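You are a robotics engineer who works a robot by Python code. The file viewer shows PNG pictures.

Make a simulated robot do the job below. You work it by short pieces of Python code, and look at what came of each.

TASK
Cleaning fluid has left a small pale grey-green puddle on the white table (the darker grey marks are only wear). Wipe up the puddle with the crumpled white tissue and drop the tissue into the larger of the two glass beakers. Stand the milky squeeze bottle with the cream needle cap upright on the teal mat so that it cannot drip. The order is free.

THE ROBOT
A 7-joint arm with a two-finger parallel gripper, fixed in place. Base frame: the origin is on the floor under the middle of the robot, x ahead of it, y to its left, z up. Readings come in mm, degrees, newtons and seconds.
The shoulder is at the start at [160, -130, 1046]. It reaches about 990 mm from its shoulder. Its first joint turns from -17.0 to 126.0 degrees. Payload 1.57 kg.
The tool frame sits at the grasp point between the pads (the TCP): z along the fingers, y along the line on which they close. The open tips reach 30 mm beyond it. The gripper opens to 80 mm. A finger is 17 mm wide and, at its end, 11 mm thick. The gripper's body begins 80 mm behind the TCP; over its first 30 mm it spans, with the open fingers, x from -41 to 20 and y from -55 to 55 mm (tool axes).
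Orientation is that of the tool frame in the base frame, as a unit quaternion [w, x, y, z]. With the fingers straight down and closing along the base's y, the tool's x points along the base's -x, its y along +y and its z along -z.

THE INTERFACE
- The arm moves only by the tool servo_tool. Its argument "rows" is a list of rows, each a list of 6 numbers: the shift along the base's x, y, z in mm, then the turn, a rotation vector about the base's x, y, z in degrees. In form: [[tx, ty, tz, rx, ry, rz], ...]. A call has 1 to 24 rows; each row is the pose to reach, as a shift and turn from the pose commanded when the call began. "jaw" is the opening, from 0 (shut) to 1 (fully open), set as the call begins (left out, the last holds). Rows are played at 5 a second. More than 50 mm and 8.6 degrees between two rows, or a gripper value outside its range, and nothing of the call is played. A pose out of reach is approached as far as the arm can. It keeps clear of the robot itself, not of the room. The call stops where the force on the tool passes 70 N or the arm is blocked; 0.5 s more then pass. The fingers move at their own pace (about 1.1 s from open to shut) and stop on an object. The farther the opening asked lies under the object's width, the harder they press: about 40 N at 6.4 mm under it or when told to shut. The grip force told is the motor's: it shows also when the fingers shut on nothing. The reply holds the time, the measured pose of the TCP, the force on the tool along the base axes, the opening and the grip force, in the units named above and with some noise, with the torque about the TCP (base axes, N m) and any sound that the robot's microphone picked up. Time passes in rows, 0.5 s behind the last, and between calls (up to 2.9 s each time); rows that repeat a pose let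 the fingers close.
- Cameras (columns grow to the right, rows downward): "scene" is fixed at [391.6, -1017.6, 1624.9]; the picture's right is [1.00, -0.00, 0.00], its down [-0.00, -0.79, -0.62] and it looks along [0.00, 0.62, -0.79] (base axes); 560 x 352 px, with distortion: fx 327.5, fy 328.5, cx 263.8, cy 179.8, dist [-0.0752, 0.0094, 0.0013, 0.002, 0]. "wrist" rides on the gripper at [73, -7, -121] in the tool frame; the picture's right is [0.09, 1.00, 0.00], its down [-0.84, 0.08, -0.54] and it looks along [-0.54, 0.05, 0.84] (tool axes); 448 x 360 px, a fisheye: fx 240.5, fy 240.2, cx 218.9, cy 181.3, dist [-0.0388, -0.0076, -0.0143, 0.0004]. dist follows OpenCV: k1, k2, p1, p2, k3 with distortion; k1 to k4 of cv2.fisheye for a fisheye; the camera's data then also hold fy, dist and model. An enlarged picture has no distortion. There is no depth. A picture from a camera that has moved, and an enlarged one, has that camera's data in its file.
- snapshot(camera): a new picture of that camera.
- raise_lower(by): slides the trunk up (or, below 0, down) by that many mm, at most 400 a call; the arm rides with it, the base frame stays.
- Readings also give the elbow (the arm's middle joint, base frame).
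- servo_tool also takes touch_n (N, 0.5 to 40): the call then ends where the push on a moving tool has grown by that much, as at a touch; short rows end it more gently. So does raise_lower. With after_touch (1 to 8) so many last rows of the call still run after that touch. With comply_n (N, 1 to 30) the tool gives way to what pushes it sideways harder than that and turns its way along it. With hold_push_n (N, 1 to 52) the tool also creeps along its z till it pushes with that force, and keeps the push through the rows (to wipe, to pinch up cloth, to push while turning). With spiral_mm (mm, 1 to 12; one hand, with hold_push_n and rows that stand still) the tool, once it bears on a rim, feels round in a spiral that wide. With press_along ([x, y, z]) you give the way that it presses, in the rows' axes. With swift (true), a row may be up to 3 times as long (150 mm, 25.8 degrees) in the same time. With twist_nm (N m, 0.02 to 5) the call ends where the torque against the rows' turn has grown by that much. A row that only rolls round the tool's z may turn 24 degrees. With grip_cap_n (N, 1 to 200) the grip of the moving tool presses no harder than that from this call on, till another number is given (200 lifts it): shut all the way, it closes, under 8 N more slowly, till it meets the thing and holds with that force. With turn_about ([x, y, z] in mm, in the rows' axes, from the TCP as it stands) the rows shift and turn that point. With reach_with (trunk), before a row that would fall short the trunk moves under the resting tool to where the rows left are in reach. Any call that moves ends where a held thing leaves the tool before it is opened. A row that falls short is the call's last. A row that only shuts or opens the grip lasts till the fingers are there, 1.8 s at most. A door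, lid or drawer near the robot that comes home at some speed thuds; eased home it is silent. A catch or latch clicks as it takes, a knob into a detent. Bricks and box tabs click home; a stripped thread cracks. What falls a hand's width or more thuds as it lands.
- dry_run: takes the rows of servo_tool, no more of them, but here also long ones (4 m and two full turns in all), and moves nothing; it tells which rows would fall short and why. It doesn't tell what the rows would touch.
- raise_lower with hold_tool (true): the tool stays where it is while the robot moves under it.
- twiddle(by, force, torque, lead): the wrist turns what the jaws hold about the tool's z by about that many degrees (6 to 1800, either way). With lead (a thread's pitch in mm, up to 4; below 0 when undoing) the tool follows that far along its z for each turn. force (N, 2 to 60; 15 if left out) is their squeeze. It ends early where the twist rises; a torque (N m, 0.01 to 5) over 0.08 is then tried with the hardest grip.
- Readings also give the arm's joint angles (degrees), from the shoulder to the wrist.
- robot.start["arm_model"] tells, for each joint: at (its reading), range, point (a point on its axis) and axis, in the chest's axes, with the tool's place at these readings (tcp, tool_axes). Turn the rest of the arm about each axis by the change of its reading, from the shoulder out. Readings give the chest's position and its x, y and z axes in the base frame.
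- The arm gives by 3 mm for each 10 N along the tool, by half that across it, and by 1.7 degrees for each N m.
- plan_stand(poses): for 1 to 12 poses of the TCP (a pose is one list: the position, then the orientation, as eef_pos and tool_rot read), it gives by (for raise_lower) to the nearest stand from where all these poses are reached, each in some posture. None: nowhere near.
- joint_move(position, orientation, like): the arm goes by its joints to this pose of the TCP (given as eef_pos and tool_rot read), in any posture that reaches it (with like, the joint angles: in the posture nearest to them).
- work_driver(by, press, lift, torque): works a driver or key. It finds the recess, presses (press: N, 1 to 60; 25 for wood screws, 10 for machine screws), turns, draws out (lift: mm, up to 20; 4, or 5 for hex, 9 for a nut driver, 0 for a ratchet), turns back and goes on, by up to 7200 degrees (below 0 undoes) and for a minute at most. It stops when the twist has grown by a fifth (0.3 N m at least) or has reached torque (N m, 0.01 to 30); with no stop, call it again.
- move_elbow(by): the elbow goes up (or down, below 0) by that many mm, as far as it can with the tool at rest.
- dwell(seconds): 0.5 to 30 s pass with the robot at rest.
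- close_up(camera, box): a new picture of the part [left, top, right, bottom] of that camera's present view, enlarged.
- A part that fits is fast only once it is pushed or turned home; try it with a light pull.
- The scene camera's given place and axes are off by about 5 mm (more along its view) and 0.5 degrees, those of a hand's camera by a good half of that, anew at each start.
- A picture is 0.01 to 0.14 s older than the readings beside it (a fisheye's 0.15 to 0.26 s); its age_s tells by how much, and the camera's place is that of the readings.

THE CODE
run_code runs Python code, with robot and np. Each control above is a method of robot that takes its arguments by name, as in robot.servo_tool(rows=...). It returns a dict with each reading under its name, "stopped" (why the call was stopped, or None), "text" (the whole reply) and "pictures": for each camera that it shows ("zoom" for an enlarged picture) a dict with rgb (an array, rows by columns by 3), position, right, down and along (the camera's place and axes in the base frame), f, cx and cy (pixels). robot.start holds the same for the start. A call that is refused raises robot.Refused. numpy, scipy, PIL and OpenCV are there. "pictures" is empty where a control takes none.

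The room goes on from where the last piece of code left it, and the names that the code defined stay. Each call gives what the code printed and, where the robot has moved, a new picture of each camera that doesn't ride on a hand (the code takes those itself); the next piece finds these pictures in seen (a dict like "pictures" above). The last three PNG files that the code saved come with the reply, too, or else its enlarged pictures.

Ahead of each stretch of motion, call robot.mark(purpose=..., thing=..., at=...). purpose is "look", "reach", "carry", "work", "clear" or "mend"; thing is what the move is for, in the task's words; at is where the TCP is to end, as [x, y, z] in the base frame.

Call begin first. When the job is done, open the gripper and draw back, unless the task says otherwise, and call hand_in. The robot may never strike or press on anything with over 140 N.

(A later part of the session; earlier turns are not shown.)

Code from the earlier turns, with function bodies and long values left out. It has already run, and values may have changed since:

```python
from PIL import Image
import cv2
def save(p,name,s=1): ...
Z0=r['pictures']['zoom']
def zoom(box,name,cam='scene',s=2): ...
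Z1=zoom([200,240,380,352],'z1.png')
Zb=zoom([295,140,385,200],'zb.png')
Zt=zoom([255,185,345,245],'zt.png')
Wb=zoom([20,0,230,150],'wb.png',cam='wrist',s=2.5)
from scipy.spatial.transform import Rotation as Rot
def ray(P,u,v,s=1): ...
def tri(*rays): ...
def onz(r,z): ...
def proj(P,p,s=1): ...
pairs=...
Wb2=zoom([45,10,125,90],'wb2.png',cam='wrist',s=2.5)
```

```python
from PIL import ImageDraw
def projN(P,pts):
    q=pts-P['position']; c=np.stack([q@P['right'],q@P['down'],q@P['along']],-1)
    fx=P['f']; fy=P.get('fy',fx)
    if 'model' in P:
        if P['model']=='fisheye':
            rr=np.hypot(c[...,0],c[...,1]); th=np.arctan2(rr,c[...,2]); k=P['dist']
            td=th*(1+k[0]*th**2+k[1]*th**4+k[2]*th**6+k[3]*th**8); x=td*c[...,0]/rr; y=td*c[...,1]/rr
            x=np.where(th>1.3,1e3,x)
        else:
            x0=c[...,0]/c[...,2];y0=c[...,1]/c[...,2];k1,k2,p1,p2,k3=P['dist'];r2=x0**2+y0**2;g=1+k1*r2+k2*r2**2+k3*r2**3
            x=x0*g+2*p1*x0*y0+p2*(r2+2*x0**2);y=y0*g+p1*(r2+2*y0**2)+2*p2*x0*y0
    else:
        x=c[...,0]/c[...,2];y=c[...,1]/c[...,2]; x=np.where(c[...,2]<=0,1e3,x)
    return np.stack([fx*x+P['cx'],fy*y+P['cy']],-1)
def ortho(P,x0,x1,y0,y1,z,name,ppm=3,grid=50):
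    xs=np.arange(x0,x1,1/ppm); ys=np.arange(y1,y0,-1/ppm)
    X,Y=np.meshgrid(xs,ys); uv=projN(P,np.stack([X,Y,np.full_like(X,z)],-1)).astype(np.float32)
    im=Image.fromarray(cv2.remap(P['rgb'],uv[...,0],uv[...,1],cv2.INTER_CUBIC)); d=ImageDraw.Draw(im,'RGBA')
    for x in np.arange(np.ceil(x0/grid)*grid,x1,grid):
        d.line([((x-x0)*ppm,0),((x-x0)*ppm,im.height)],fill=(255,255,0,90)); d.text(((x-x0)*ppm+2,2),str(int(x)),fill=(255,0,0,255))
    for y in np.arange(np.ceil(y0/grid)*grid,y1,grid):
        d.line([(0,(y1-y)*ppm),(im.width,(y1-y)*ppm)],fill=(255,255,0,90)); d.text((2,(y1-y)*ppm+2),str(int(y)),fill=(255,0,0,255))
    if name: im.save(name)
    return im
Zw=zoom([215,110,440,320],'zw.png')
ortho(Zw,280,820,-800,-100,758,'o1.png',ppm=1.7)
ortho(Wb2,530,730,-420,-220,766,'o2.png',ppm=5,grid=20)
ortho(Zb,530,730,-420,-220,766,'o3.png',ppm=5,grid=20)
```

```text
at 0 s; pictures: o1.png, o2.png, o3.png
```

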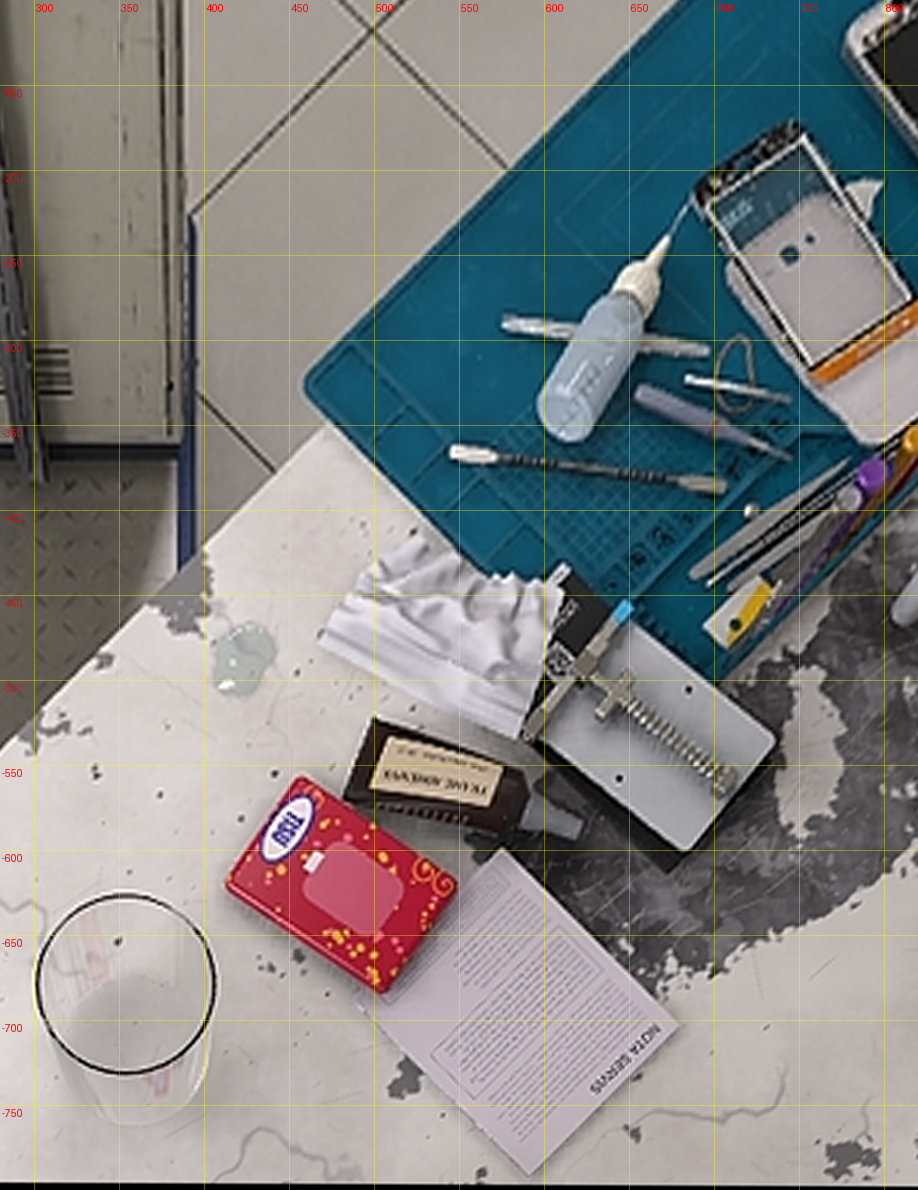

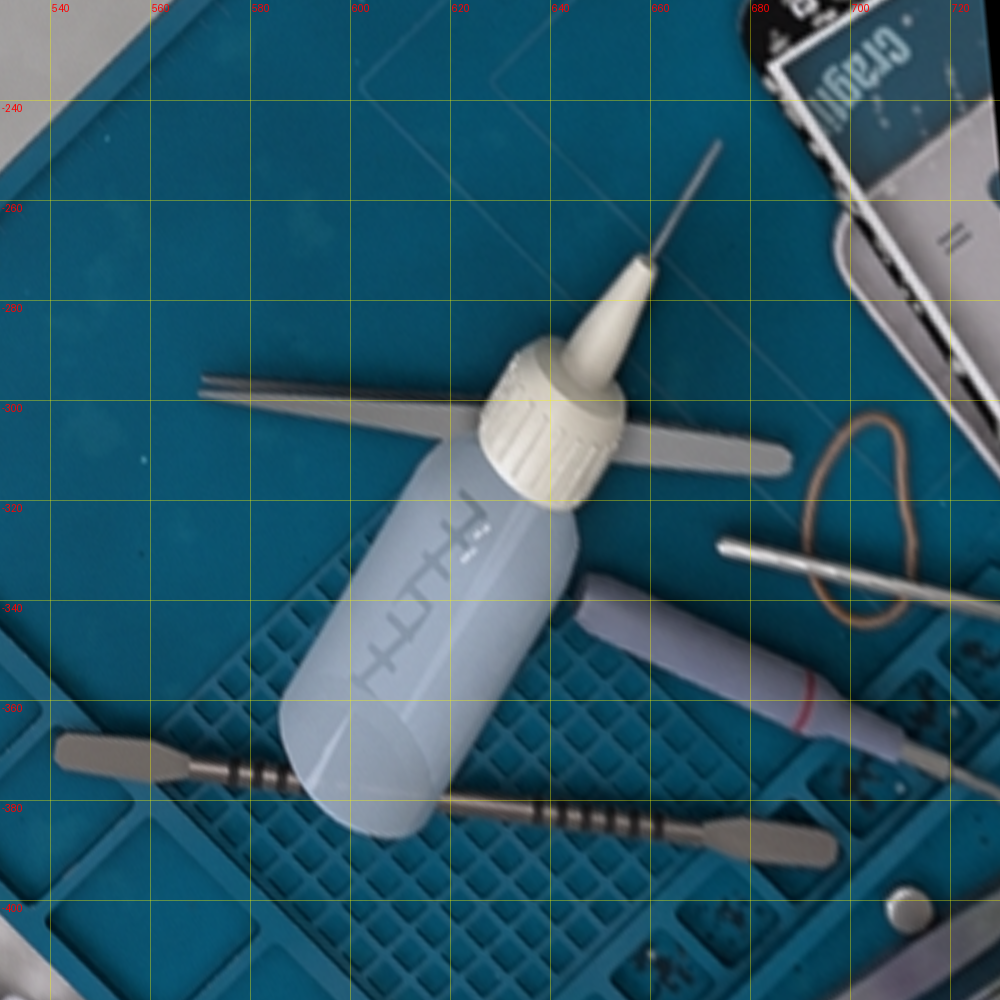

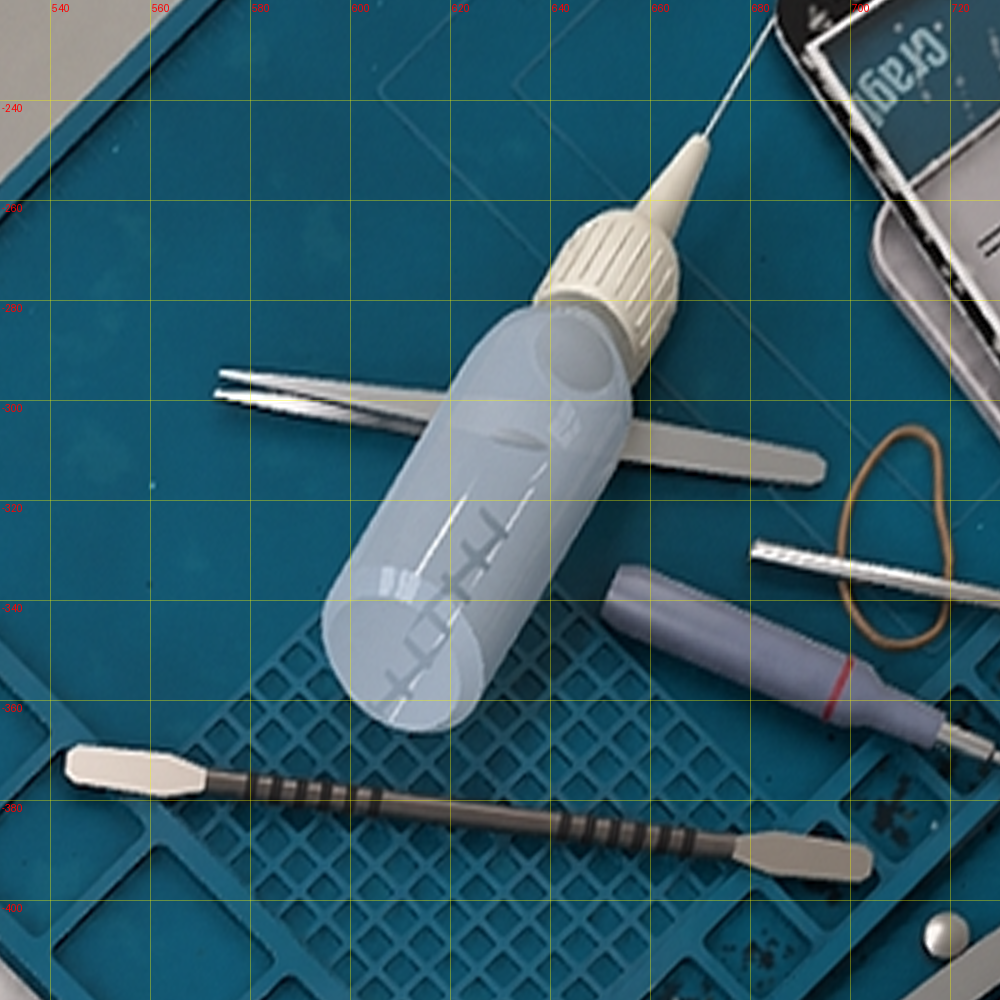

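```python
from scipy.optimize import least_squares
AM=robot.start['arm_model']
last=robot.start
def fk(q,chest=None,allp=False):
    chest=np.array(last['chest position']) if chest is None else chest
    R=np.eye(3);t=np.zeros(3);pts=[]
    for i in range(7):
        a=np.array(AM['axis'][i]);p=np.array(AM['point'][i])
        pts.append(R@p+t+chest)
        Ri=Rot.from_rotvec(a/np.linalg.norm(a)*np.radians(q[i]-AM['at'][i])).as_matrix()
        t=R@(p-Ri@p)+t;R=R@Ri
    P=R@np.array(AM['tcp'])+t+chest; M=R@np.array(AM['tool_axes']).T
    return (P,M,pts) if allp else (P,M)
rng=np.array(AM['range'])
def ik(P,M,q0,chest=None):
    def f(q):
        p,m=fk(q,chest)
        return np.r_[p-P,np.degrees(Rot.from_matrix(m@M.T).as_rotvec())*3,(q-q0)*0.01]
    s=least_squares(f,np.clip(q0,rng[:,0]+.1,rng[:,1]-.1),bounds=(rng[:,0],rng[:,1]))
    return s.x,np.linalg.norm(s.fun[:6])
def q2M(q): return Rot.from_quat([q[1],q[2],q[3],q[0]]).as_matrix()
def M2q(M):
    q=Rot.from_matrix(M).as_quat(); return [q[3],q[0],q[1],q[2]]
UP=np.array([0,0,1.])
def hd(h): return np.array([np.cos(np.radians(h)),np.sin(np.radians(h)),0])
def ori(hx,t):
    # tool x heads hx; t>0: hand leans to the camera's side (camera goes low)
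    x=hd(hx);c,s=np.cos(np.radians(t)),np.sin(np.radians(t))
    z=-c*UP-s*x; xx=c*x-s*UP
    return np.stack([xx,np.cross(z,xx),z],1)
q0=np.array(last['joint angles'])
def ikpath(poses,q):
    out=[]
    for P,M in poses:
        p0,m0=fk(q); rv=Rot.from_matrix(M@m0.T).as_rotvec()
        for s in np.linspace(0,1,7)[1:]:
            q,e=ik(p0+(np.array(P)-p0)*s,Rot.from_rotvec(rv*s).as_matrix()@m0,q)
        out.append((q,e))
    return out
for name,hx,sg in (('A',59,1),('B',239,-1)):
  for t in (35,45):
    o=ikpath([([625,-335,795],ori(hx,sg*t))],q0); print(name,t,'pick',o[0])
    for dy in (0,-30,-60,-90):
        oo=ikpath([([560,-330,812],ori(hx+dy,sg*(t-90)))],o[0][0]); print('    place',dy,oo[0],fk(oo[0][0],allp=True)[2][5],fk(oo[0][0],allp=True)[2][3])
```

```text
A 35 pick (array([-12.4,  55.2, -31.2, 101.2, -10.7,  42.2, 120.1]), np.float64(0.0006379006298271846))
    place 0 (array([ 81.5,  60.2,  40.8, 113.9,  25.8,  39.1,  46.3]), np.float64(0.0007748623138599505)) [ 465.1 -488.   941.1] [ 238.8 -487.6 1220.3]
    place -30 (array([100.1,  72.1,  58.6, 130.9,   1. ,   1. ,  81.8]), np.float64(0.0012517946343504212)) [ 398.8 -419.3  941.1] [ 124.6 -520.4 1150.2]
    place -60 (array([ 77.3,  55. ,  36.9, 144.4, -23.3, -46.6, 139.6]), np.float64(0.0013240205000538215)) [ 375.7 -326.7  941. ] [ 259.2 -465.1 1251.5]
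    place -90 (array([ 34.3,  46.8,  11.8, 147. ,  10.2, -68.2, 172. ]), np.float64(9.711858939395349)) [ 412.9 -237.6  941. ] [ 428.7 -304.7 1293.7]
A 45 pick (array([-12.3,  58. , -27.3,  98. , -23.1,  49.9, 132.3]), np.float64(0.00068866238209197))
    place 0 (array([ 81.8,  57.6,  45.1, 116.4,  11. ,  31.8,  62.7]), np.float64(0.0010291192596159479)) [ 478.  -466.3  971.1] [ 238.2 -478.2 1238.5]
    place -30 (array([ 91.9,  60.8,  54. , 131.2,  -8. ,   0.3, 100.1]), np.float64(0.0014845508771569652)) [ 420.8 -407.1  971.1] [ 179.3 -494.7 1222.4]
    place -60 (array([ 63.2,  43.7,  26.2, 142.7, -22.8, -38. , 154.5]), np.float64(0.001447944145136713)) [ 400.9 -327.2  971.1] [ 312.1 -394.5 1312.7]
    place -90 (array([ 34. ,  40.4,  10.7, 146.3,  10.9, -52.2, 172. ]), np.float64(0.0030240314690047534)) [ 423.6 -248.   971.1] [ 404.7 -287.2 1327.8]
B 35 pick (array([  3.7,  50.5,  -8.6, 101.2, -35.7,  48.2, -40.2]), np.float64(0.0003838305931014111))
    place 0 (array([  92.6,   71.9,   57.3,  114. ,   -5.9,   36. , -105.8]), np.float64(0.000870224757776022)) [ 465.  -487.9  941.1] [ 175.1 -521.5 1150.8]
    place -30 (array([100.3,  72.5,  59. , 130.9, -28.1,   1.1, -69.2]), np.float64(0.0014214160858387426)) [ 398.8 -419.3  941.1] [ 122.9 -520.9 1147.7]
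    place -60 (array([ 58.6,  47.5,  17.1, 144.4, -33.2, -55.2, -20. ]), np.float64(0.0012915828303492198)) [ 375.7 -326.8  941. ] [ 337.5 -399.8 1290.8]
    place -90 (array([  7.1,  47.7, -16.3, 147. ,   3.9, -65.5,  15.5]), np.float64(9.69482430712953)) [ 412.9 -237.7  941. ] [ 478.9 -181.7 1289.8]
B 45 pick (array([ -0.3,  54.6, -10.3,  98. , -39.7,  56.1, -35.2]), np.float64(0.00036593130856440656))
    place 0 (array([ 88.1,  64.2,  54.6, 116.4,  -9.6,  31.6, -99. ]), np.float64(0.001030095626424268)) [ 478.  -466.3  971.1] [ 203.9 -502.3 1200.7]
    place -30 (array([ 92. ,  60.9,  54.1, 131.2, -27.7,   0.3, -60.2]), np.float64(0.0015446948226654252)) [ 420.8 -407.1  971.1] [ 178.9 -494.9 1222. ]
    place -60 (array([ 50.3,  40.7,  12. , 142.7, -31.5, -42.7, -11.6]), np.float64(0.0012732778101429251)) [ 400.9 -327.2  971.1] [ 352.6 -350.  1326.4]
    place -90 (array([  6.1,  41.8, -19.1, 146.3,  -2.2, -50.6,  17.6]), np.float64(0.00170282785633021)) [ 423.6 -248.   971.1] [ 452.7 -175.4 1321.8]
at 0 s; pictures: none, as the robot has not moved
```

```python
from scipy.interpolate import PchipInterpolator, CubicSpline
cmdP=np.array(last['eef_pos'],float); cmdM=q2M(last['tool_rot'])
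def mkrows(wps,v=40,w=7.5,ease=True,nmin=2):
    Ps=[cmdP]+[np.array(p,float) for p,m in wps]; Ms=[cmdM]+[m for p,m in wps]
    rv=[np.degrees(Rot.from_matrix(m@cmdM.T).as_rotvec()) for m in Ms]
    X=np.c_[np.array(Ps)-cmdP,np.array(rv)]
    def cost(X):
        R=Rot.from_rotvec(np.radians(X[:,3:])); da=np.degrees((R[1:]*R[:-1].inv()).magnitude())
        return np.maximum(np.linalg.norm(np.diff(X[:,:3],axis=0),axis=1)/v,da/w)+1e-9
    s=np.r_[0,np.cumsum(cost(X))]
    D=PchipInterpolator(s,X)(np.linspace(0,s[-1],400)); sd=np.r_[0,np.cumsum(cost(D))]; L=sd[-1]
    n=nmin
    while True:
        wt=np.ones(n)
        if ease:
            k=np.arange(n); wt=np.minimum(1,np.minimum(k+1,n-k)/2.5)
        if wt.sum()>=L: break
        n+=1
    u=np.cumsum(wt)/wt.sum()*L
    return np.stack([np.interp(u,sd,D[:,j]) for j in range(6)],1)
def show(r):
    print(r['text'])
def play(rows,**kw):
    global cmdP,cmdM,last
    rows=np.array(rows,float)
    r=robot.servo_tool(rows=rows.round(3).tolist(),**kw); last=r
    if r['stopped']:
        cmdP=np.array(r['eef_pos'],float); cmdM=q2M(r['tool_rot'])
    else:
        cmdP=cmdP+rows[-1,:3]; cmdM=Rot.from_rotvec(np.radians(rows[-1,3:])).as_matrix()@cmdM
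    show(r); print('cmd',cmdP,'rot err',np.degrees(Rot.from_matrix(q2M(r['tool_rot'])@cmdM.T).as_rotvec()))
    return r
def go(wps,v=40,w=7.5,ease=True,nmin=2,**kw):
    rows=mkrows(wps,v,w,ease,nmin); print(len(rows),'rows'); return play(rows,**kw)
Mg=ori(239,-45)
Ppre=np.array([626,-332,796])-Mg[:,2]*95
rows=mkrows([(Ppre,Mg)])
d=robot.dry_run(rows=rows.tolist()); print(d['text']); print(Ppre,len(rows),d.keys())
```

```text
every row is in reach
[ 660.6 -274.4  863.2] 12 dict_keys(['stopped', 'text', 'every row is in reach', 'pictures'])
at 0 s; pictures: scene
```

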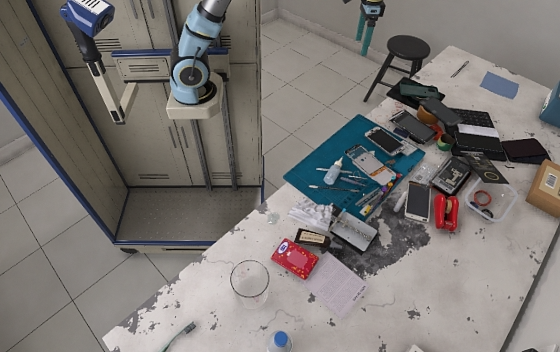

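```python
robot.mark(purpose='reach',thing='milky squeeze bottle',at=[626,-332,796])
r=play(rows,jaw=0.62)
W1=robot.snapshot(camera='wrist')['pictures']['wrist']; save(W1,'w1.png',2.5)
W1z=zoom([150,90,290,230],'w1z.png',cam='wrist',s=2.5)
Zh=zoom([280,60,460,200],'zh.png')
```

```text
clock: 3.4
eef_pos: [661.0, -275.9, 862.6]
tool_rot: [-0.335, -0.453, 0.805, -0.187]
ft_force: [-0.2, -0.3, 0.1]
torque: [0.01, 0.02, 0.03]
grip_width: 49.8
gripper_force: 0.1
joint angles: [1.5, 49.4, 0.8, 92.4, -40.9, 70.7, -34.2]
elbow: [491.3, -136.0, 1276.5]
joints allow a turn about the tool's z of: [220.0, -150.0]
trunk travel left (down, up): [-621.0, 169.0]
chest position: [160.6, -0.8, 1046.0]
chest axes: [[1.0, 0.0, -0.0006], [0.0, 1.0, -0.0001], [0.0006, 0.0001, 1.0]]
cmd [ 660.6 -274.4  863.2] rot err [-0.   0.2 -0.3]
at 3 s; pictures: scene, w1.png, w1z.png, zh.png
```

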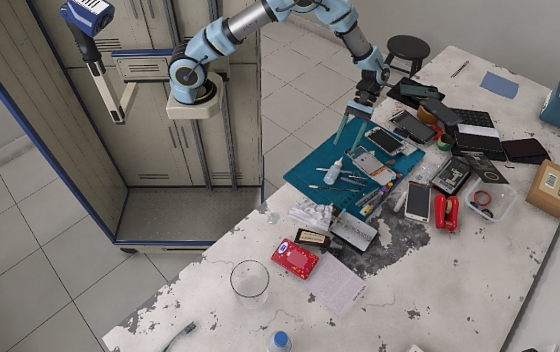

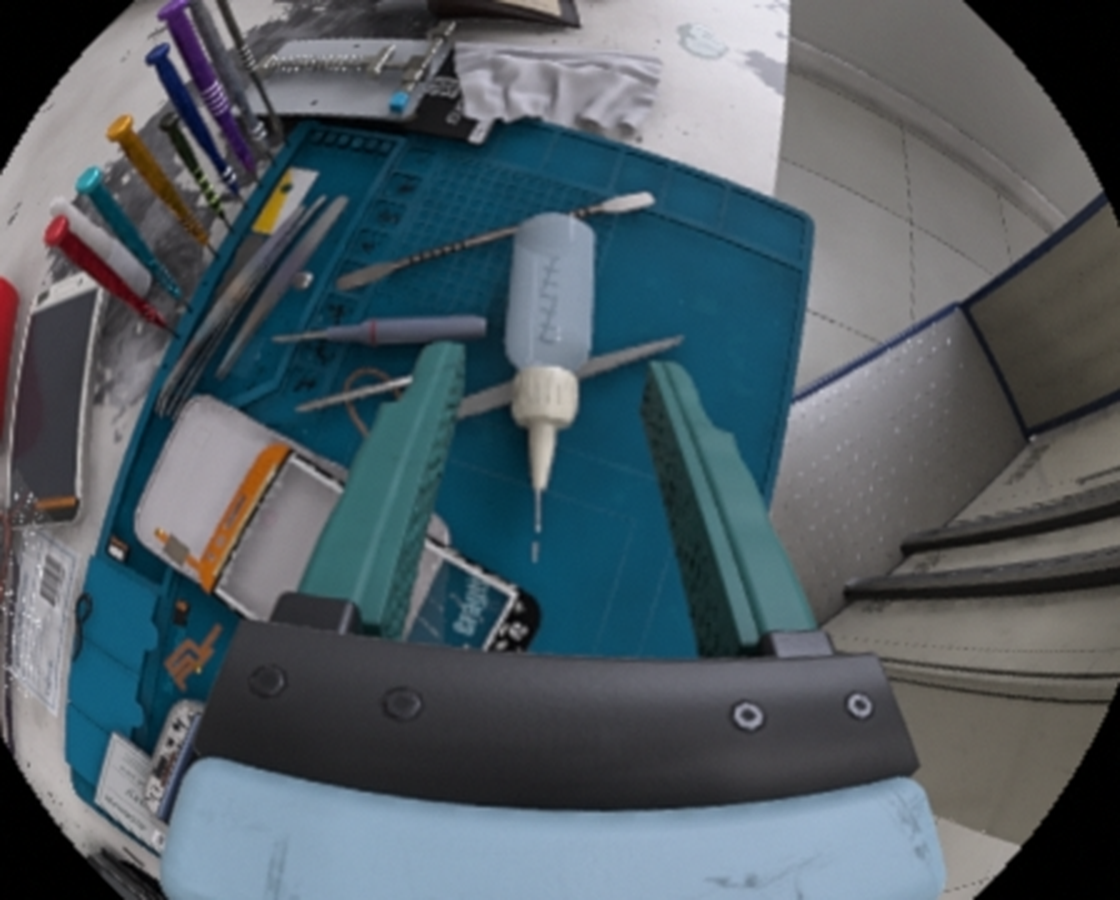

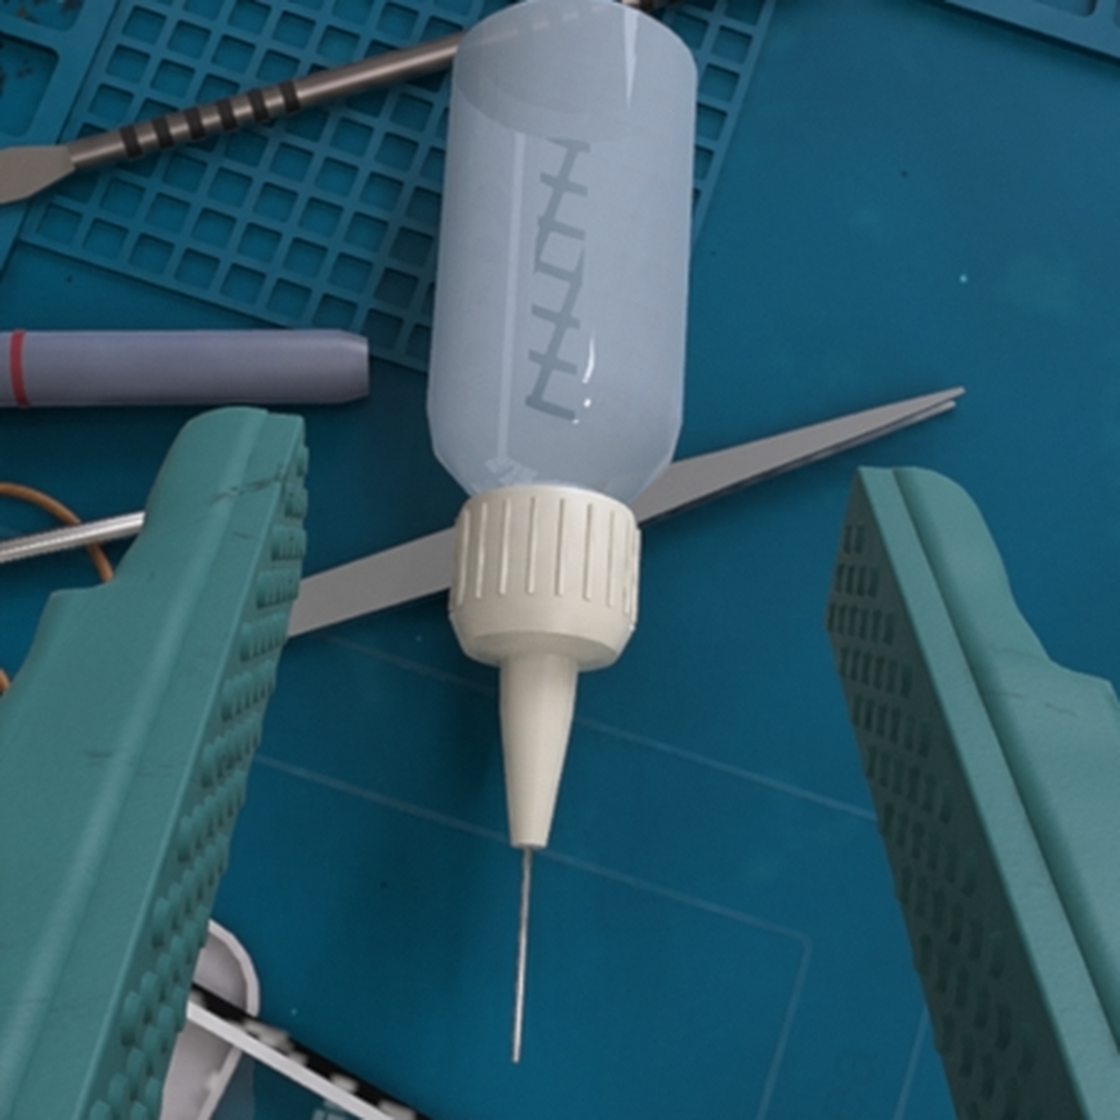

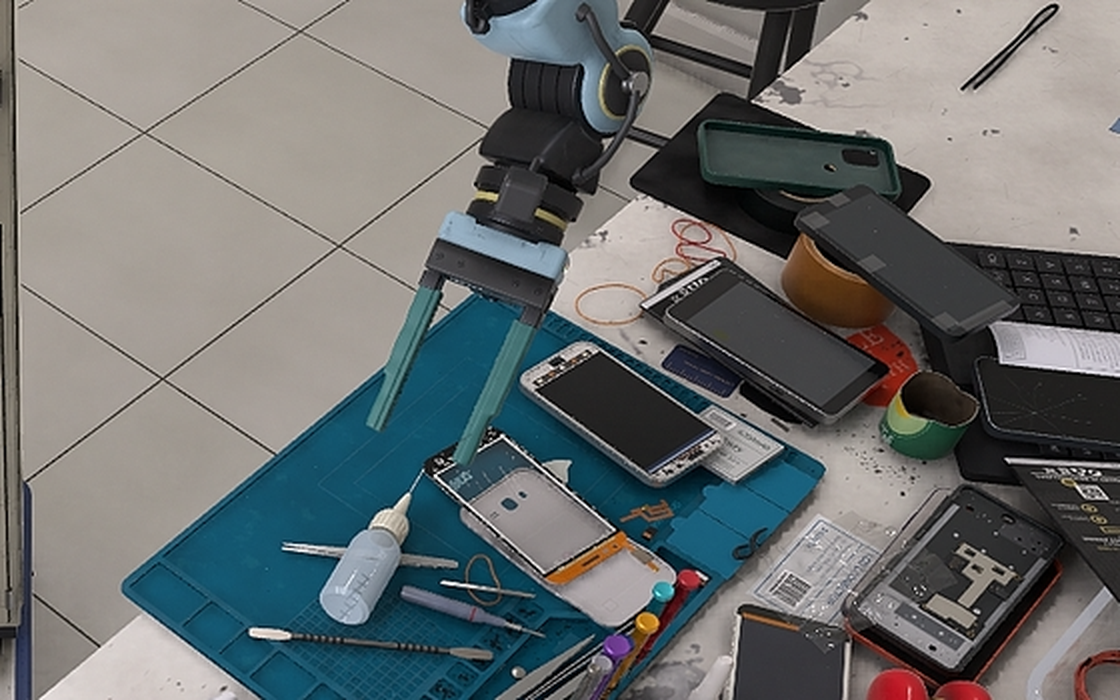

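```python
W1y=zoom([120,20,300,170],'w1y.png',cam='wrist',s=2.5)
W1x=zoom([130,0,330,60],'w1x.png',cam='wrist',s=2.5)
obs={
'cap tip':[(Zb,578,211,2),(Wb2,902,884,2.5),(W1z,528,847,2.5)],
'needle tip':[(Wb2,986,941,2.5),(W1z,515,1061,2.5)],
'white dot':[(Zb,238,388,2),(Wb2,660,432,2.5),(W1z,963,278,2.5)],
'dark dot':[(Wb2,587,421,2.5),(W1z,904,173,2.5)],
'line corner':[(Zb,361,187,2),(Wb2,975,667,2.5),(W1z,808,941,2.5)],
'tw1':[(Zb,274,340,2),(Wb2,725,493,2.5),(W1z,964,389,2.5)],
'tw2':[(Zb,276,329,2),(Wb2,736,498,2.5),(W1z,955,403,2.5)],
}
for k,o in obs.items():
    print(k,'wrist only',*tri(*[ray(*a) for a in o[-2:]]),'all',*tri(*[ray(*a) for a in o]))
print(W1z['position'],W1['position'],W1y['position'])
```

```text
cap tip wrist only [ 659.3 -275.2  761. ] [1.2 1.2] all [ 661.3 -267.6  784.7] [3.2 5.3 5.4]
needle tip wrist only [ 673.6 -250.7  761.4] [0.7 0.7] all [ 673.6 -250.7  761.4] [0.7 0.7]
white dot wrist only [ 554.2 -325.7  746.3] [1.5 1.5] all [ 560.4 -317.2  763.7] [1.8 4.  4.7]
dark dot wrist only [ 554.  -345.3  746.9] [1.6 1.6] all [ 554.  -345.3  746.9] [1.6 1.6]
line corner wrist only [ 610.  -250.1  725.7] [11.9 11.9] all [ 612.2 -240.5  759.2] [ 8.6 10.8 18. ]
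tw1 wrist only [ 566.4 -308.1  751.9] [1.6 1.6] all [ 571.6 -301.5  767.1] [1.7 3.8 4.1]
tw2 wrist only [ 566.6 -307.9  747.3] [1.5 1.5] all [ 573.  -298.9  767.8] [2.3 4.6 5.6]
[ 686.  -249.4  998.4] [ 686.  -249.4  998.4] [ 686.  -249.4  998.4]
at 3 s; pictures: w1y.png, w1x.png
```

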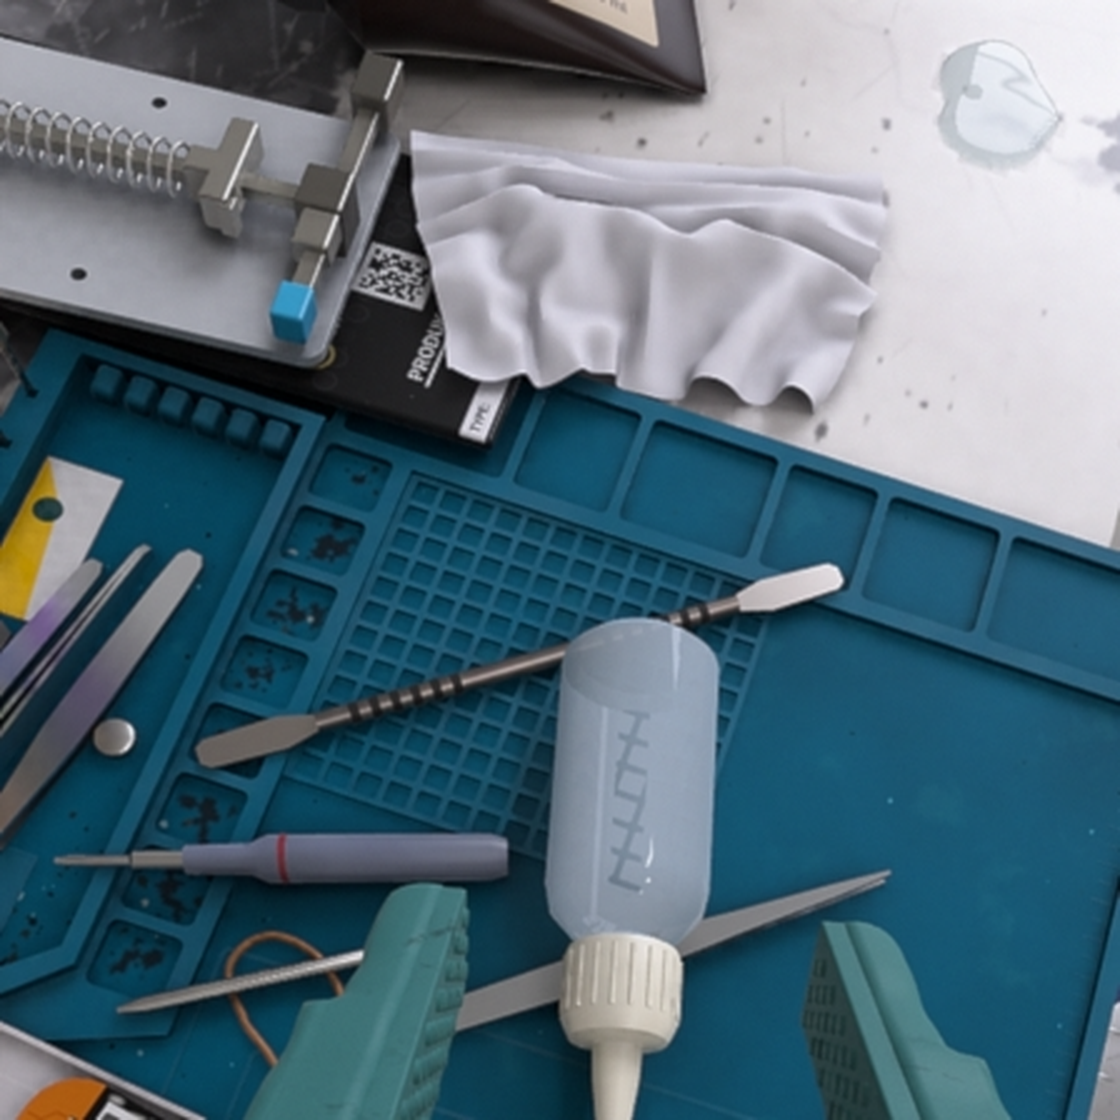

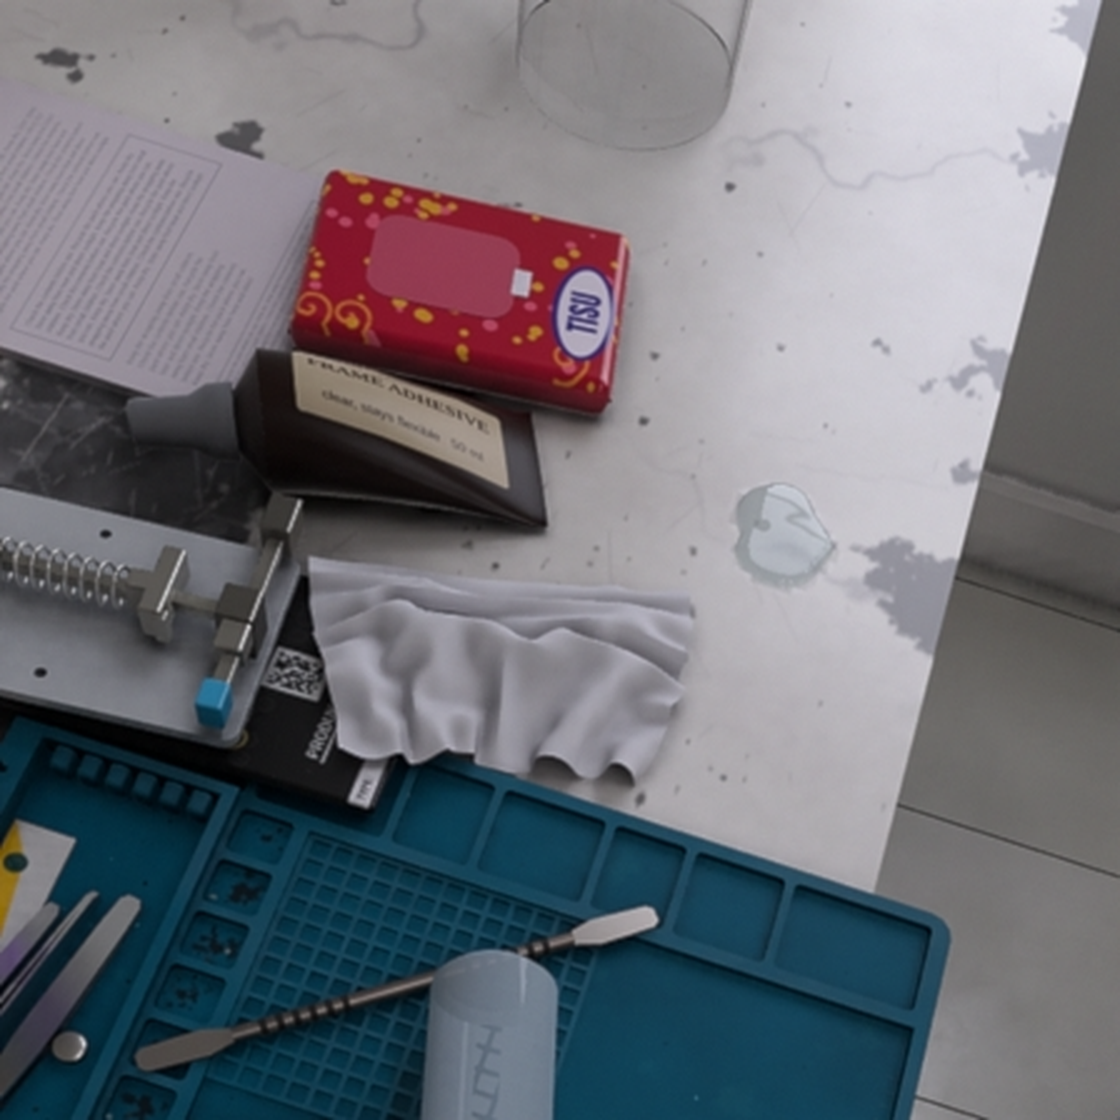

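```python
Zf=zoom([325,115,385,160],'zf.png')
T1=(np.array(last['eef_pos']),q2M(last['tool_rot']))
r=robot.snapshot(camera='wrist'); print(r['text'])
for sx in (-8.5,8.5):
  for sy in (-24.9,24.9):
    p=T1[0]+T1[1]@np.array([sx,sy,30]); print(sx,sy,proj(Zf,p,2),proj(W1z,p,2.5))
```

```text
taken
-8.5 -24.9 [469.5 637. ] [295.9 566.1]
-8.5 24.9 [252.1 548. ] [807.  608.4]
8.5 -24.9 [459.9 634.8] [298.4 400.1]
8.5 24.9 [239.4 544.4] [838.3 447.2]
at 3 s; pictures: zf.png
```

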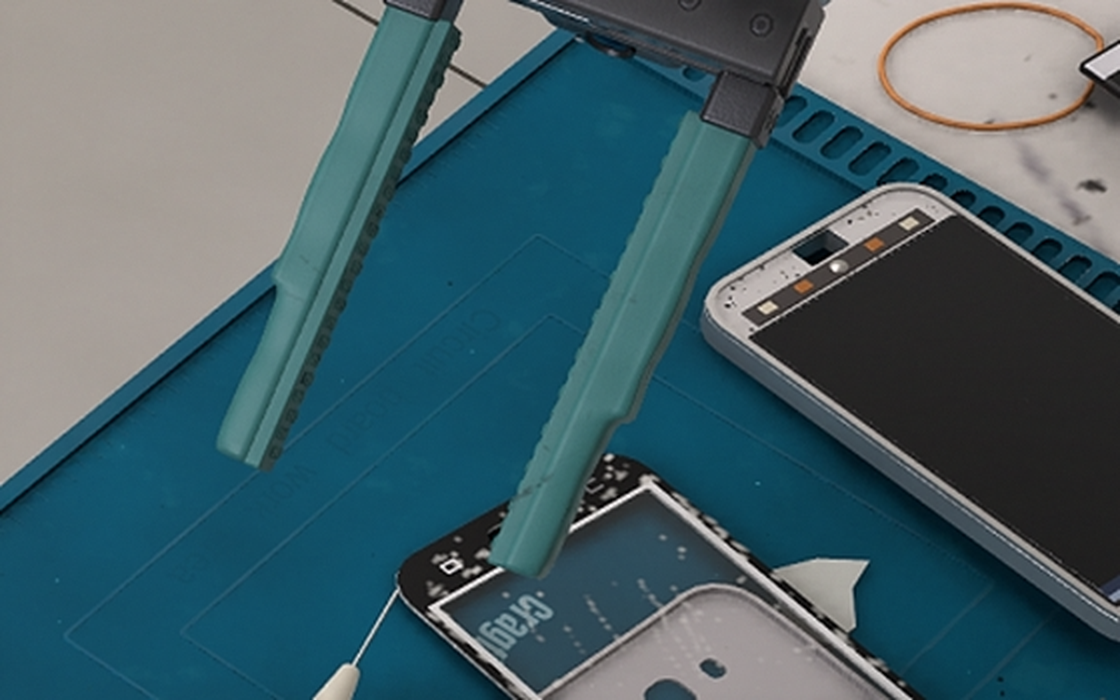

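```python
obs={
'cap tip':[(Zb,578,211,2),(Wb2,902,884,2.5),(W1z,528,847,2.5)],
'needle tip':[(Wb2,986,941,2.5),(W1z,515,1061,2.5),(Zf,398,588,2)],
'white dot':[(Zb,238,388,2),(Wb2,660,432,2.5),(W1z,963,278,2.5)],
'dark dot':[(Wb2,587,421,2.5),(W1z,904,173,2.5)],
'line corner2':[(Zb,450,184,2),(Wb2,995,776,2.5),(W1z,808,941,2.5)],
'tw1':[(Zb,274,340,2),(Wb2,725,493,2.5),(W1z,964,389,2.5)],
'tissue corner':[(Zt,415,355,2),(Wb,262,270,2.5),(W1y,883,178,2.5)],
'tissue corner2':[(Zt,877,538,2),(W1y,411,131,2.5)],
't spot':[(Zt,327,611,2),(Wb,59,158,2.5),(W1x,644,421,2.5)],
't spot2':[(Zt,370,408,2),(Wb,212,226,2.5),(W1y,886,124,2.5)],
't puddle spot':[(Zt,268,412,2),(Wb,161,126,2.5)],
't spot3':[(Zt,604,150,2),(Wb2,220,186,2.5),(W1y,821,431,2.5)],
't spot4':[(Zt,495,139,2),(Wb2,193,97,2.5),(W1y,923,405,2.5)],
't spot5':[(Zt,634,478,2),(W1y,637,116,2.5)],
't spot6':[(Z1,304,180,2),(W1x,730,187,2.5)],
'spudger L':[(Zb,196,541,2),(Wb2,405,308,2.5),(W1y,841,575,2.5)],
'spudger R':[(Zb,778,597,2),(Wb2,570,975,2.5),(W1y,198,753,2.5)],
'driver tip':[(Zb,906,551,2),(Wb2,640,1097,2.5),(W1y,55,860,2.5)],
'magnet':[(Zb,841,636,2),(Wb2,550,1019,2.5),(W1y,113,736,2.5)],
'rod tip':[(Zb,884,455,2),(Wb2,750,1111,2.5),(W1y,118,1009,2.5)],
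'hole':[(Z0,819,496,2),(Wb2,115,851,2.5),(W1y,78,273,2.5)],
'hole2':[(Z0,762,578,2),(Wb,309,676,2.5),(W1y,159,102,2.5)],
'mat corner':[(Z0,412,255,2),(Wb,549,283,2.5),(W1x,947,921,2.5)],
}
known=[(T1[0]+T1[1]@np.array([8.5,-25.5,30]),[(Zf,490,565,2),(W1z,302,418,2.5)]),
       (T1[0]+T1[1]@np.array([8.5,25.5,30]),[(Zf,260,470,2),(W1z,860,468,2.5)])]
def isscene(P): return abs(P['position'][1]+1017.6)<1
def corr(P,x=None):
    x=CX if x is None else x
    c=x[:6] if isscene(P) else x[6:12]
    A=np.stack([P['right'],P['down'],P['along']],1); B=A@Rot.from_rotvec(np.radians(c[3:])).as_matrix()
    Q=dict(P);Q['position']=P['position']+A@c[:3];Q['right'],Q['down'],Q['along']=B.T
    return Q
def BA(tablez=None):
    names=list(obs)
    p0=np.concatenate([tri(*[ray(*a) for a in obs[k]])[0] for k in names])
    def f(x):
        res=[x[:3]/np.array([4,4,7]),x[3:6]/0.45,x[6:9]/2.5,x[9:12]/0.28]
        for i,k in enumerate(names):
            p=x[13+3*i:16+3*i]
            for P,u,v,s in obs[k]:
                o,d=ray(corr(P,x),u,v,s); res.append(np.cross(p-o,d)/0.5)
            if k.startswith('t '): res.append([(p[2]-x[12])/0.2])
        for p,oo in known:
            for P,u,v,s in oo:
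                o,d=ray(corr(P,x),u,v,s); res.append(np.cross(p-o,d)/1.0)
        if tablez is not None: res.append([(x[12]-tablez)/0.5])
        return np.concatenate(res)
    s=least_squares(f,np.r_[np.zeros(12),750,p0],loss='soft_l1')
    print('cost',s.cost,np.round(s.x[:13],2).tolist())
    J=s.jac; print('sd table',np.sqrt(np.linalg.inv(J.T@J)[12,12]))
    return s.x
X=BA(); CX=X[:12]
def cray(P,u,v,s): return ray(corr(P),u,v,s)
for k,o in obs.items(): print(k,*tri(*[cray(*a) for a in o]))
```

```text
cost 78.03330256865725 [4.81, 0.23, -3.28, -0.85, -0.52, -0.14, -0.57, 0.5, -1.7, 0.23, -0.03, -0.6, 751.11]
sd table 1.259633499833006
cap tip [ 659.8 -274.7  770.9] [0.1 0.4 0.4]
needle tip [ 673.7 -250.7  770.8] [0.3 0.3 0.2]
white dot [ 556.1 -327.1  752.5] [0.  0.1 0.1]
dark dot [ 555.9 -346.8  752.7] [0. 0.]
line corner2 [ 627.8 -247.4  752.4] [0.1 0.1 0. ]
tw1 [ 567.5 -310.7  755.4] [0.6 0.4 0.9]
tissue corner [ 463.4 -493.6  751.7] [0.5 0.4 0.7]
tissue corner2 [ 579.6 -551.   756.1] [0.1 0.1]
t spot [ 438.5 -569.2  750.9] [0.2 0.3 0.5]
t spot2 [ 451.6 -510.   751. ] [0.4 0.2 0.5]
t puddle spot [ 424.4 -511.3  751.7] [0.1 0.1]
t spot3 [ 519.1 -427.6  750.8] [0.2 0.1 0.2]
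t spot4 [ 494.7 -424.2  751.5] [5.8 9.3 3.9]
t spot5 [ 519.5 -533.5  755.5] [0.8 0.8]
t spot6 [ 345.7 -667.   749.1] [1.2 1.2]
spudger L [ 538.7 -385.   756. ] [0.1 0.3 0.3]
spudger R [ 700.1 -404.7  755.8] [0.1 0.6 0.6]
driver tip [ 737.6 -391.5  759.5] [0.1 0.4 0.4]
magnet [ 715.5 -417.5  755.1] [0.1 0.5 0.5]
rod tip [ 738.9 -355.1  756.4] [0.1 0.3 0.3]
hole [ 676.5 -527.6  767.2] [0.2 0.1 0.2]
hole2 [ 638.1 -576.1  762.3] [0.3 0.2 0.2]
mat corner [ 453.5 -345.5  754.4] [0.6 0.4 0.8]
at 3 s; pictures: none, as the robot has not moved
```

```python
del obs['t spot4'],obs['t spot5']
X=BA(); CX=X[:12]
for k in ('cap tip','needle tip','white dot','line corner2','tw1'): print(k,*tri(*[cray(*a) for a in obs[k]]))
sil=[(W1z,453,60,2.5),(W1z,440,230,2.5),(W1z,427,400,2.5),(W1z,697,80,2.5),(W1z,690,250,2.5),(W1z,683,410,2.5),
(Zb,372,438,2),(Zb,420,358,2),(Zb,484,500,2),(Zb,547,392,2),(Wb2,540,553,2.5),(Wb2,700,667,2.5),(Wb2,490,678,2.5),(Wb2,650,782,2.5)]
ct=tri(*[cray(*a) for a in obs['cap tip']])[0]; nt=tri(*[cray(*a) for a in obs['needle tip']])[0]
def axd(h,e): return hd(h)*np.cos(np.radians(e))+UP*np.sin(np.radians(e))
def f(x):
    a=axd(x[0],x[1]); p=ct+np.cross(a,UP)*x[2]+UP*x[3]; res=[]
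    for s in sil:
        o,d=cray(*s); n=np.cross(a,d); n/=np.linalg.norm(n); res.append(abs((p-o)@n)-x[4])
    return np.r_[res,np.cross(ct-p,a),np.cross(nt-p,a)]
s=least_squares(f,[60,0,0,0,17]); print(s.x,s.fun)
a=axd(*s.x[:2]); rt=np.cross(a,UP); pa=ct+rt*s.x[2]+UP*s.x[3]; Rb=s.x[4]
def onaxis(r): 
    p,e=tri(r,(pa,a)); return (p-pa)@a,e
print('base',onaxis(cray(Zb,420,483,2)),'base W',onaxis(cray(W1y,640,664,2.5)))
sb=onaxis(cray(Zb,420,483,2))[0]; B0=pa+a*sb; print(B0)
def loc(p): return np.array([(p-B0)@a,(p-B0)@rt,p[2]])
print('shoulder',onaxis(cray(W1z,555,415,2.5))[0]-sb,'cap',onaxis(cray(W1z,549,525,2.5))[0]-sb)
for uv in ((369,338),(369,396),(200,331),(200,405)): print('handle',loc(onz(cray(W1z,*uv,2.5),759)))
for uv in ((680,465),(760,440),(680,510),(440,535),(330,570)): print('tweez',loc(onz(cray(W1z,*uv,2.5),755)))
for uv in ((450,50),(300,90)): print('spudger',loc(onz(cray(W1z,*uv,2.5),756)))
```

```text
cost 24.874366849119603 [2.78, 0.1, -4.2, -0.87, -0.43, -0.13, -0.51, 0.5, -1.69, 0.18, -0.06, -0.54, 750.2]
sd table 1.241333640554192
cap tip [ 659.9 -274.6  770.6] [0.2 0.3 0.4]
needle tip [ 673.8 -250.6  770.6] [0.3 0.3 0.2]
white dot [ 556.1 -326.9  752.1] [0.1 0.1 0.1]
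line corner2 [ 627.9 -247.2  752.1] [0.1 0.  0. ]
tw1 [ 567.5 -310.5  755. ] [0.5 0.4 0.9]
[59.8  0.4 -0.1 -0.1 18.1] [-0.1 -0.1 -0.2 -0.3 -0.3 -0.3 -0.1 -0.2 -0.5 -0.   0.6  0.6  0.9 -0.
 -0.1  0.1  0.1  0.  -0.   0. ]
base (np.float64(-116.51034126048533), array([0.1, 0.1])) base W (np.float64(-116.71234943345233), array([0.2, 0.2]))
[ 601.2 -375.2  769.7]
shoulder 54.803113389696364 cap 71.07591013654928
handle [ 40.3  27.5 759. ]
handle [ 49.4  26.8 759. ]
handle [ 41.4  52.1 759. ]
handle [ 52.9  51.  759. ]
tweez [ 54.7 -19.7 755. ]
tweez [ 49.7 -31.6 755. ]
tweez [ 61.7 -20.  755. ]
tweez [ 68.4  15.1 755. ]
tweez [ 75.   30.6 755. ]
spudger [-10.2  19.1 756. ]
spudger [ -1.   41.5 756. ]
at 3 s; pictures: none, as the robot has not moved
```

```python
Mg=ori(239.8,-45)
G=B0+a*32
Pg=G-Mg[:,2]*20+np.array([0,0.5,0.7])
print(Pg)
robot.mark(purpose='reach',thing='milky squeeze bottle',at=Pg.round(1).tolist())
r=go([(Pg,Mg)],v=22)
W2=robot.snapshot(camera='wrist')['pictures']['wrist']; save(W2,'w2.png',2.5)
if not r['stopped'] and np.linalg.norm(r['ft_force'])<3:
    r=play([[0]*6],jaw=0,grip_cap_n=8)
W2z=zoom([130,60,310,260],'w2z.png',cam='wrist',s=2.5)
Zg=zoom([295,130,385,200],'zg.png')
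```

```text
[ 624.4 -334.8  784.8]
7 rows
clock: 5.1
eef_pos: [625.2, -335.5, 784.1]
tool_rot: [-0.332, -0.459, 0.802, -0.192]
ft_force: [0.8, -0.2, 1.0]
torque: [0.0, -0.02, -0.02]
grip_width: 49.8
gripper_force: 0.0
joint angles: [5.0, 55.0, -2.9, 98.3, -46.8, 58.0, -30.0]
elbow: [511.6, -163.7, 1243.9]
joints allow a turn about the tool's z of: [220.0, -150.0]
trunk travel left (down, up): [-621.0, 169.0]
chest position: [160.6, -0.8, 1046.0]
chest axes: [[1.0, 0.0, -0.0007], [0.0, 1.0, -0.0001], [0.0007, 0.0001, 1.0]]
cmd [ 624.4 -334.8  784.8] rot err [-0.2 -0.1 -0.2]
clock: 6.7
eef_pos: [625.5, -335.4, 784.4]
tool_rot: [-0.332, -0.46, 0.801, -0.192]
ft_force: [-0.3, 0.5, 3.8]
mean force: [0.0, -0.14, 0.52]
torque: [-0.03, -0.03, -0.01]
grip_width: 34.0
gripper_force: 9.1
joint angles: [4.9, 55.1, -2.9, 98.1, -46.8, 58.2, -30.1]
elbow: [511.6, -163.7, 1243.9]
joints allow a turn about the tool's z of: [220.0, -150.0]
trunk travel left (down, up): [-621.0, 169.0]
chest position: [160.4, 0.8, 1046.9]
chest axes: [[1.0, 0.0, -0.0006], [0.0, 1.0, -0.0001], [0.0006, 0.0001, 1.0]]
cmd [ 624.4 -334.8  784.8] rot err [-0.1 -0.1 -0. ]
at 7 s; pictures: scene, w2.png, w2z.png, zg.png
```

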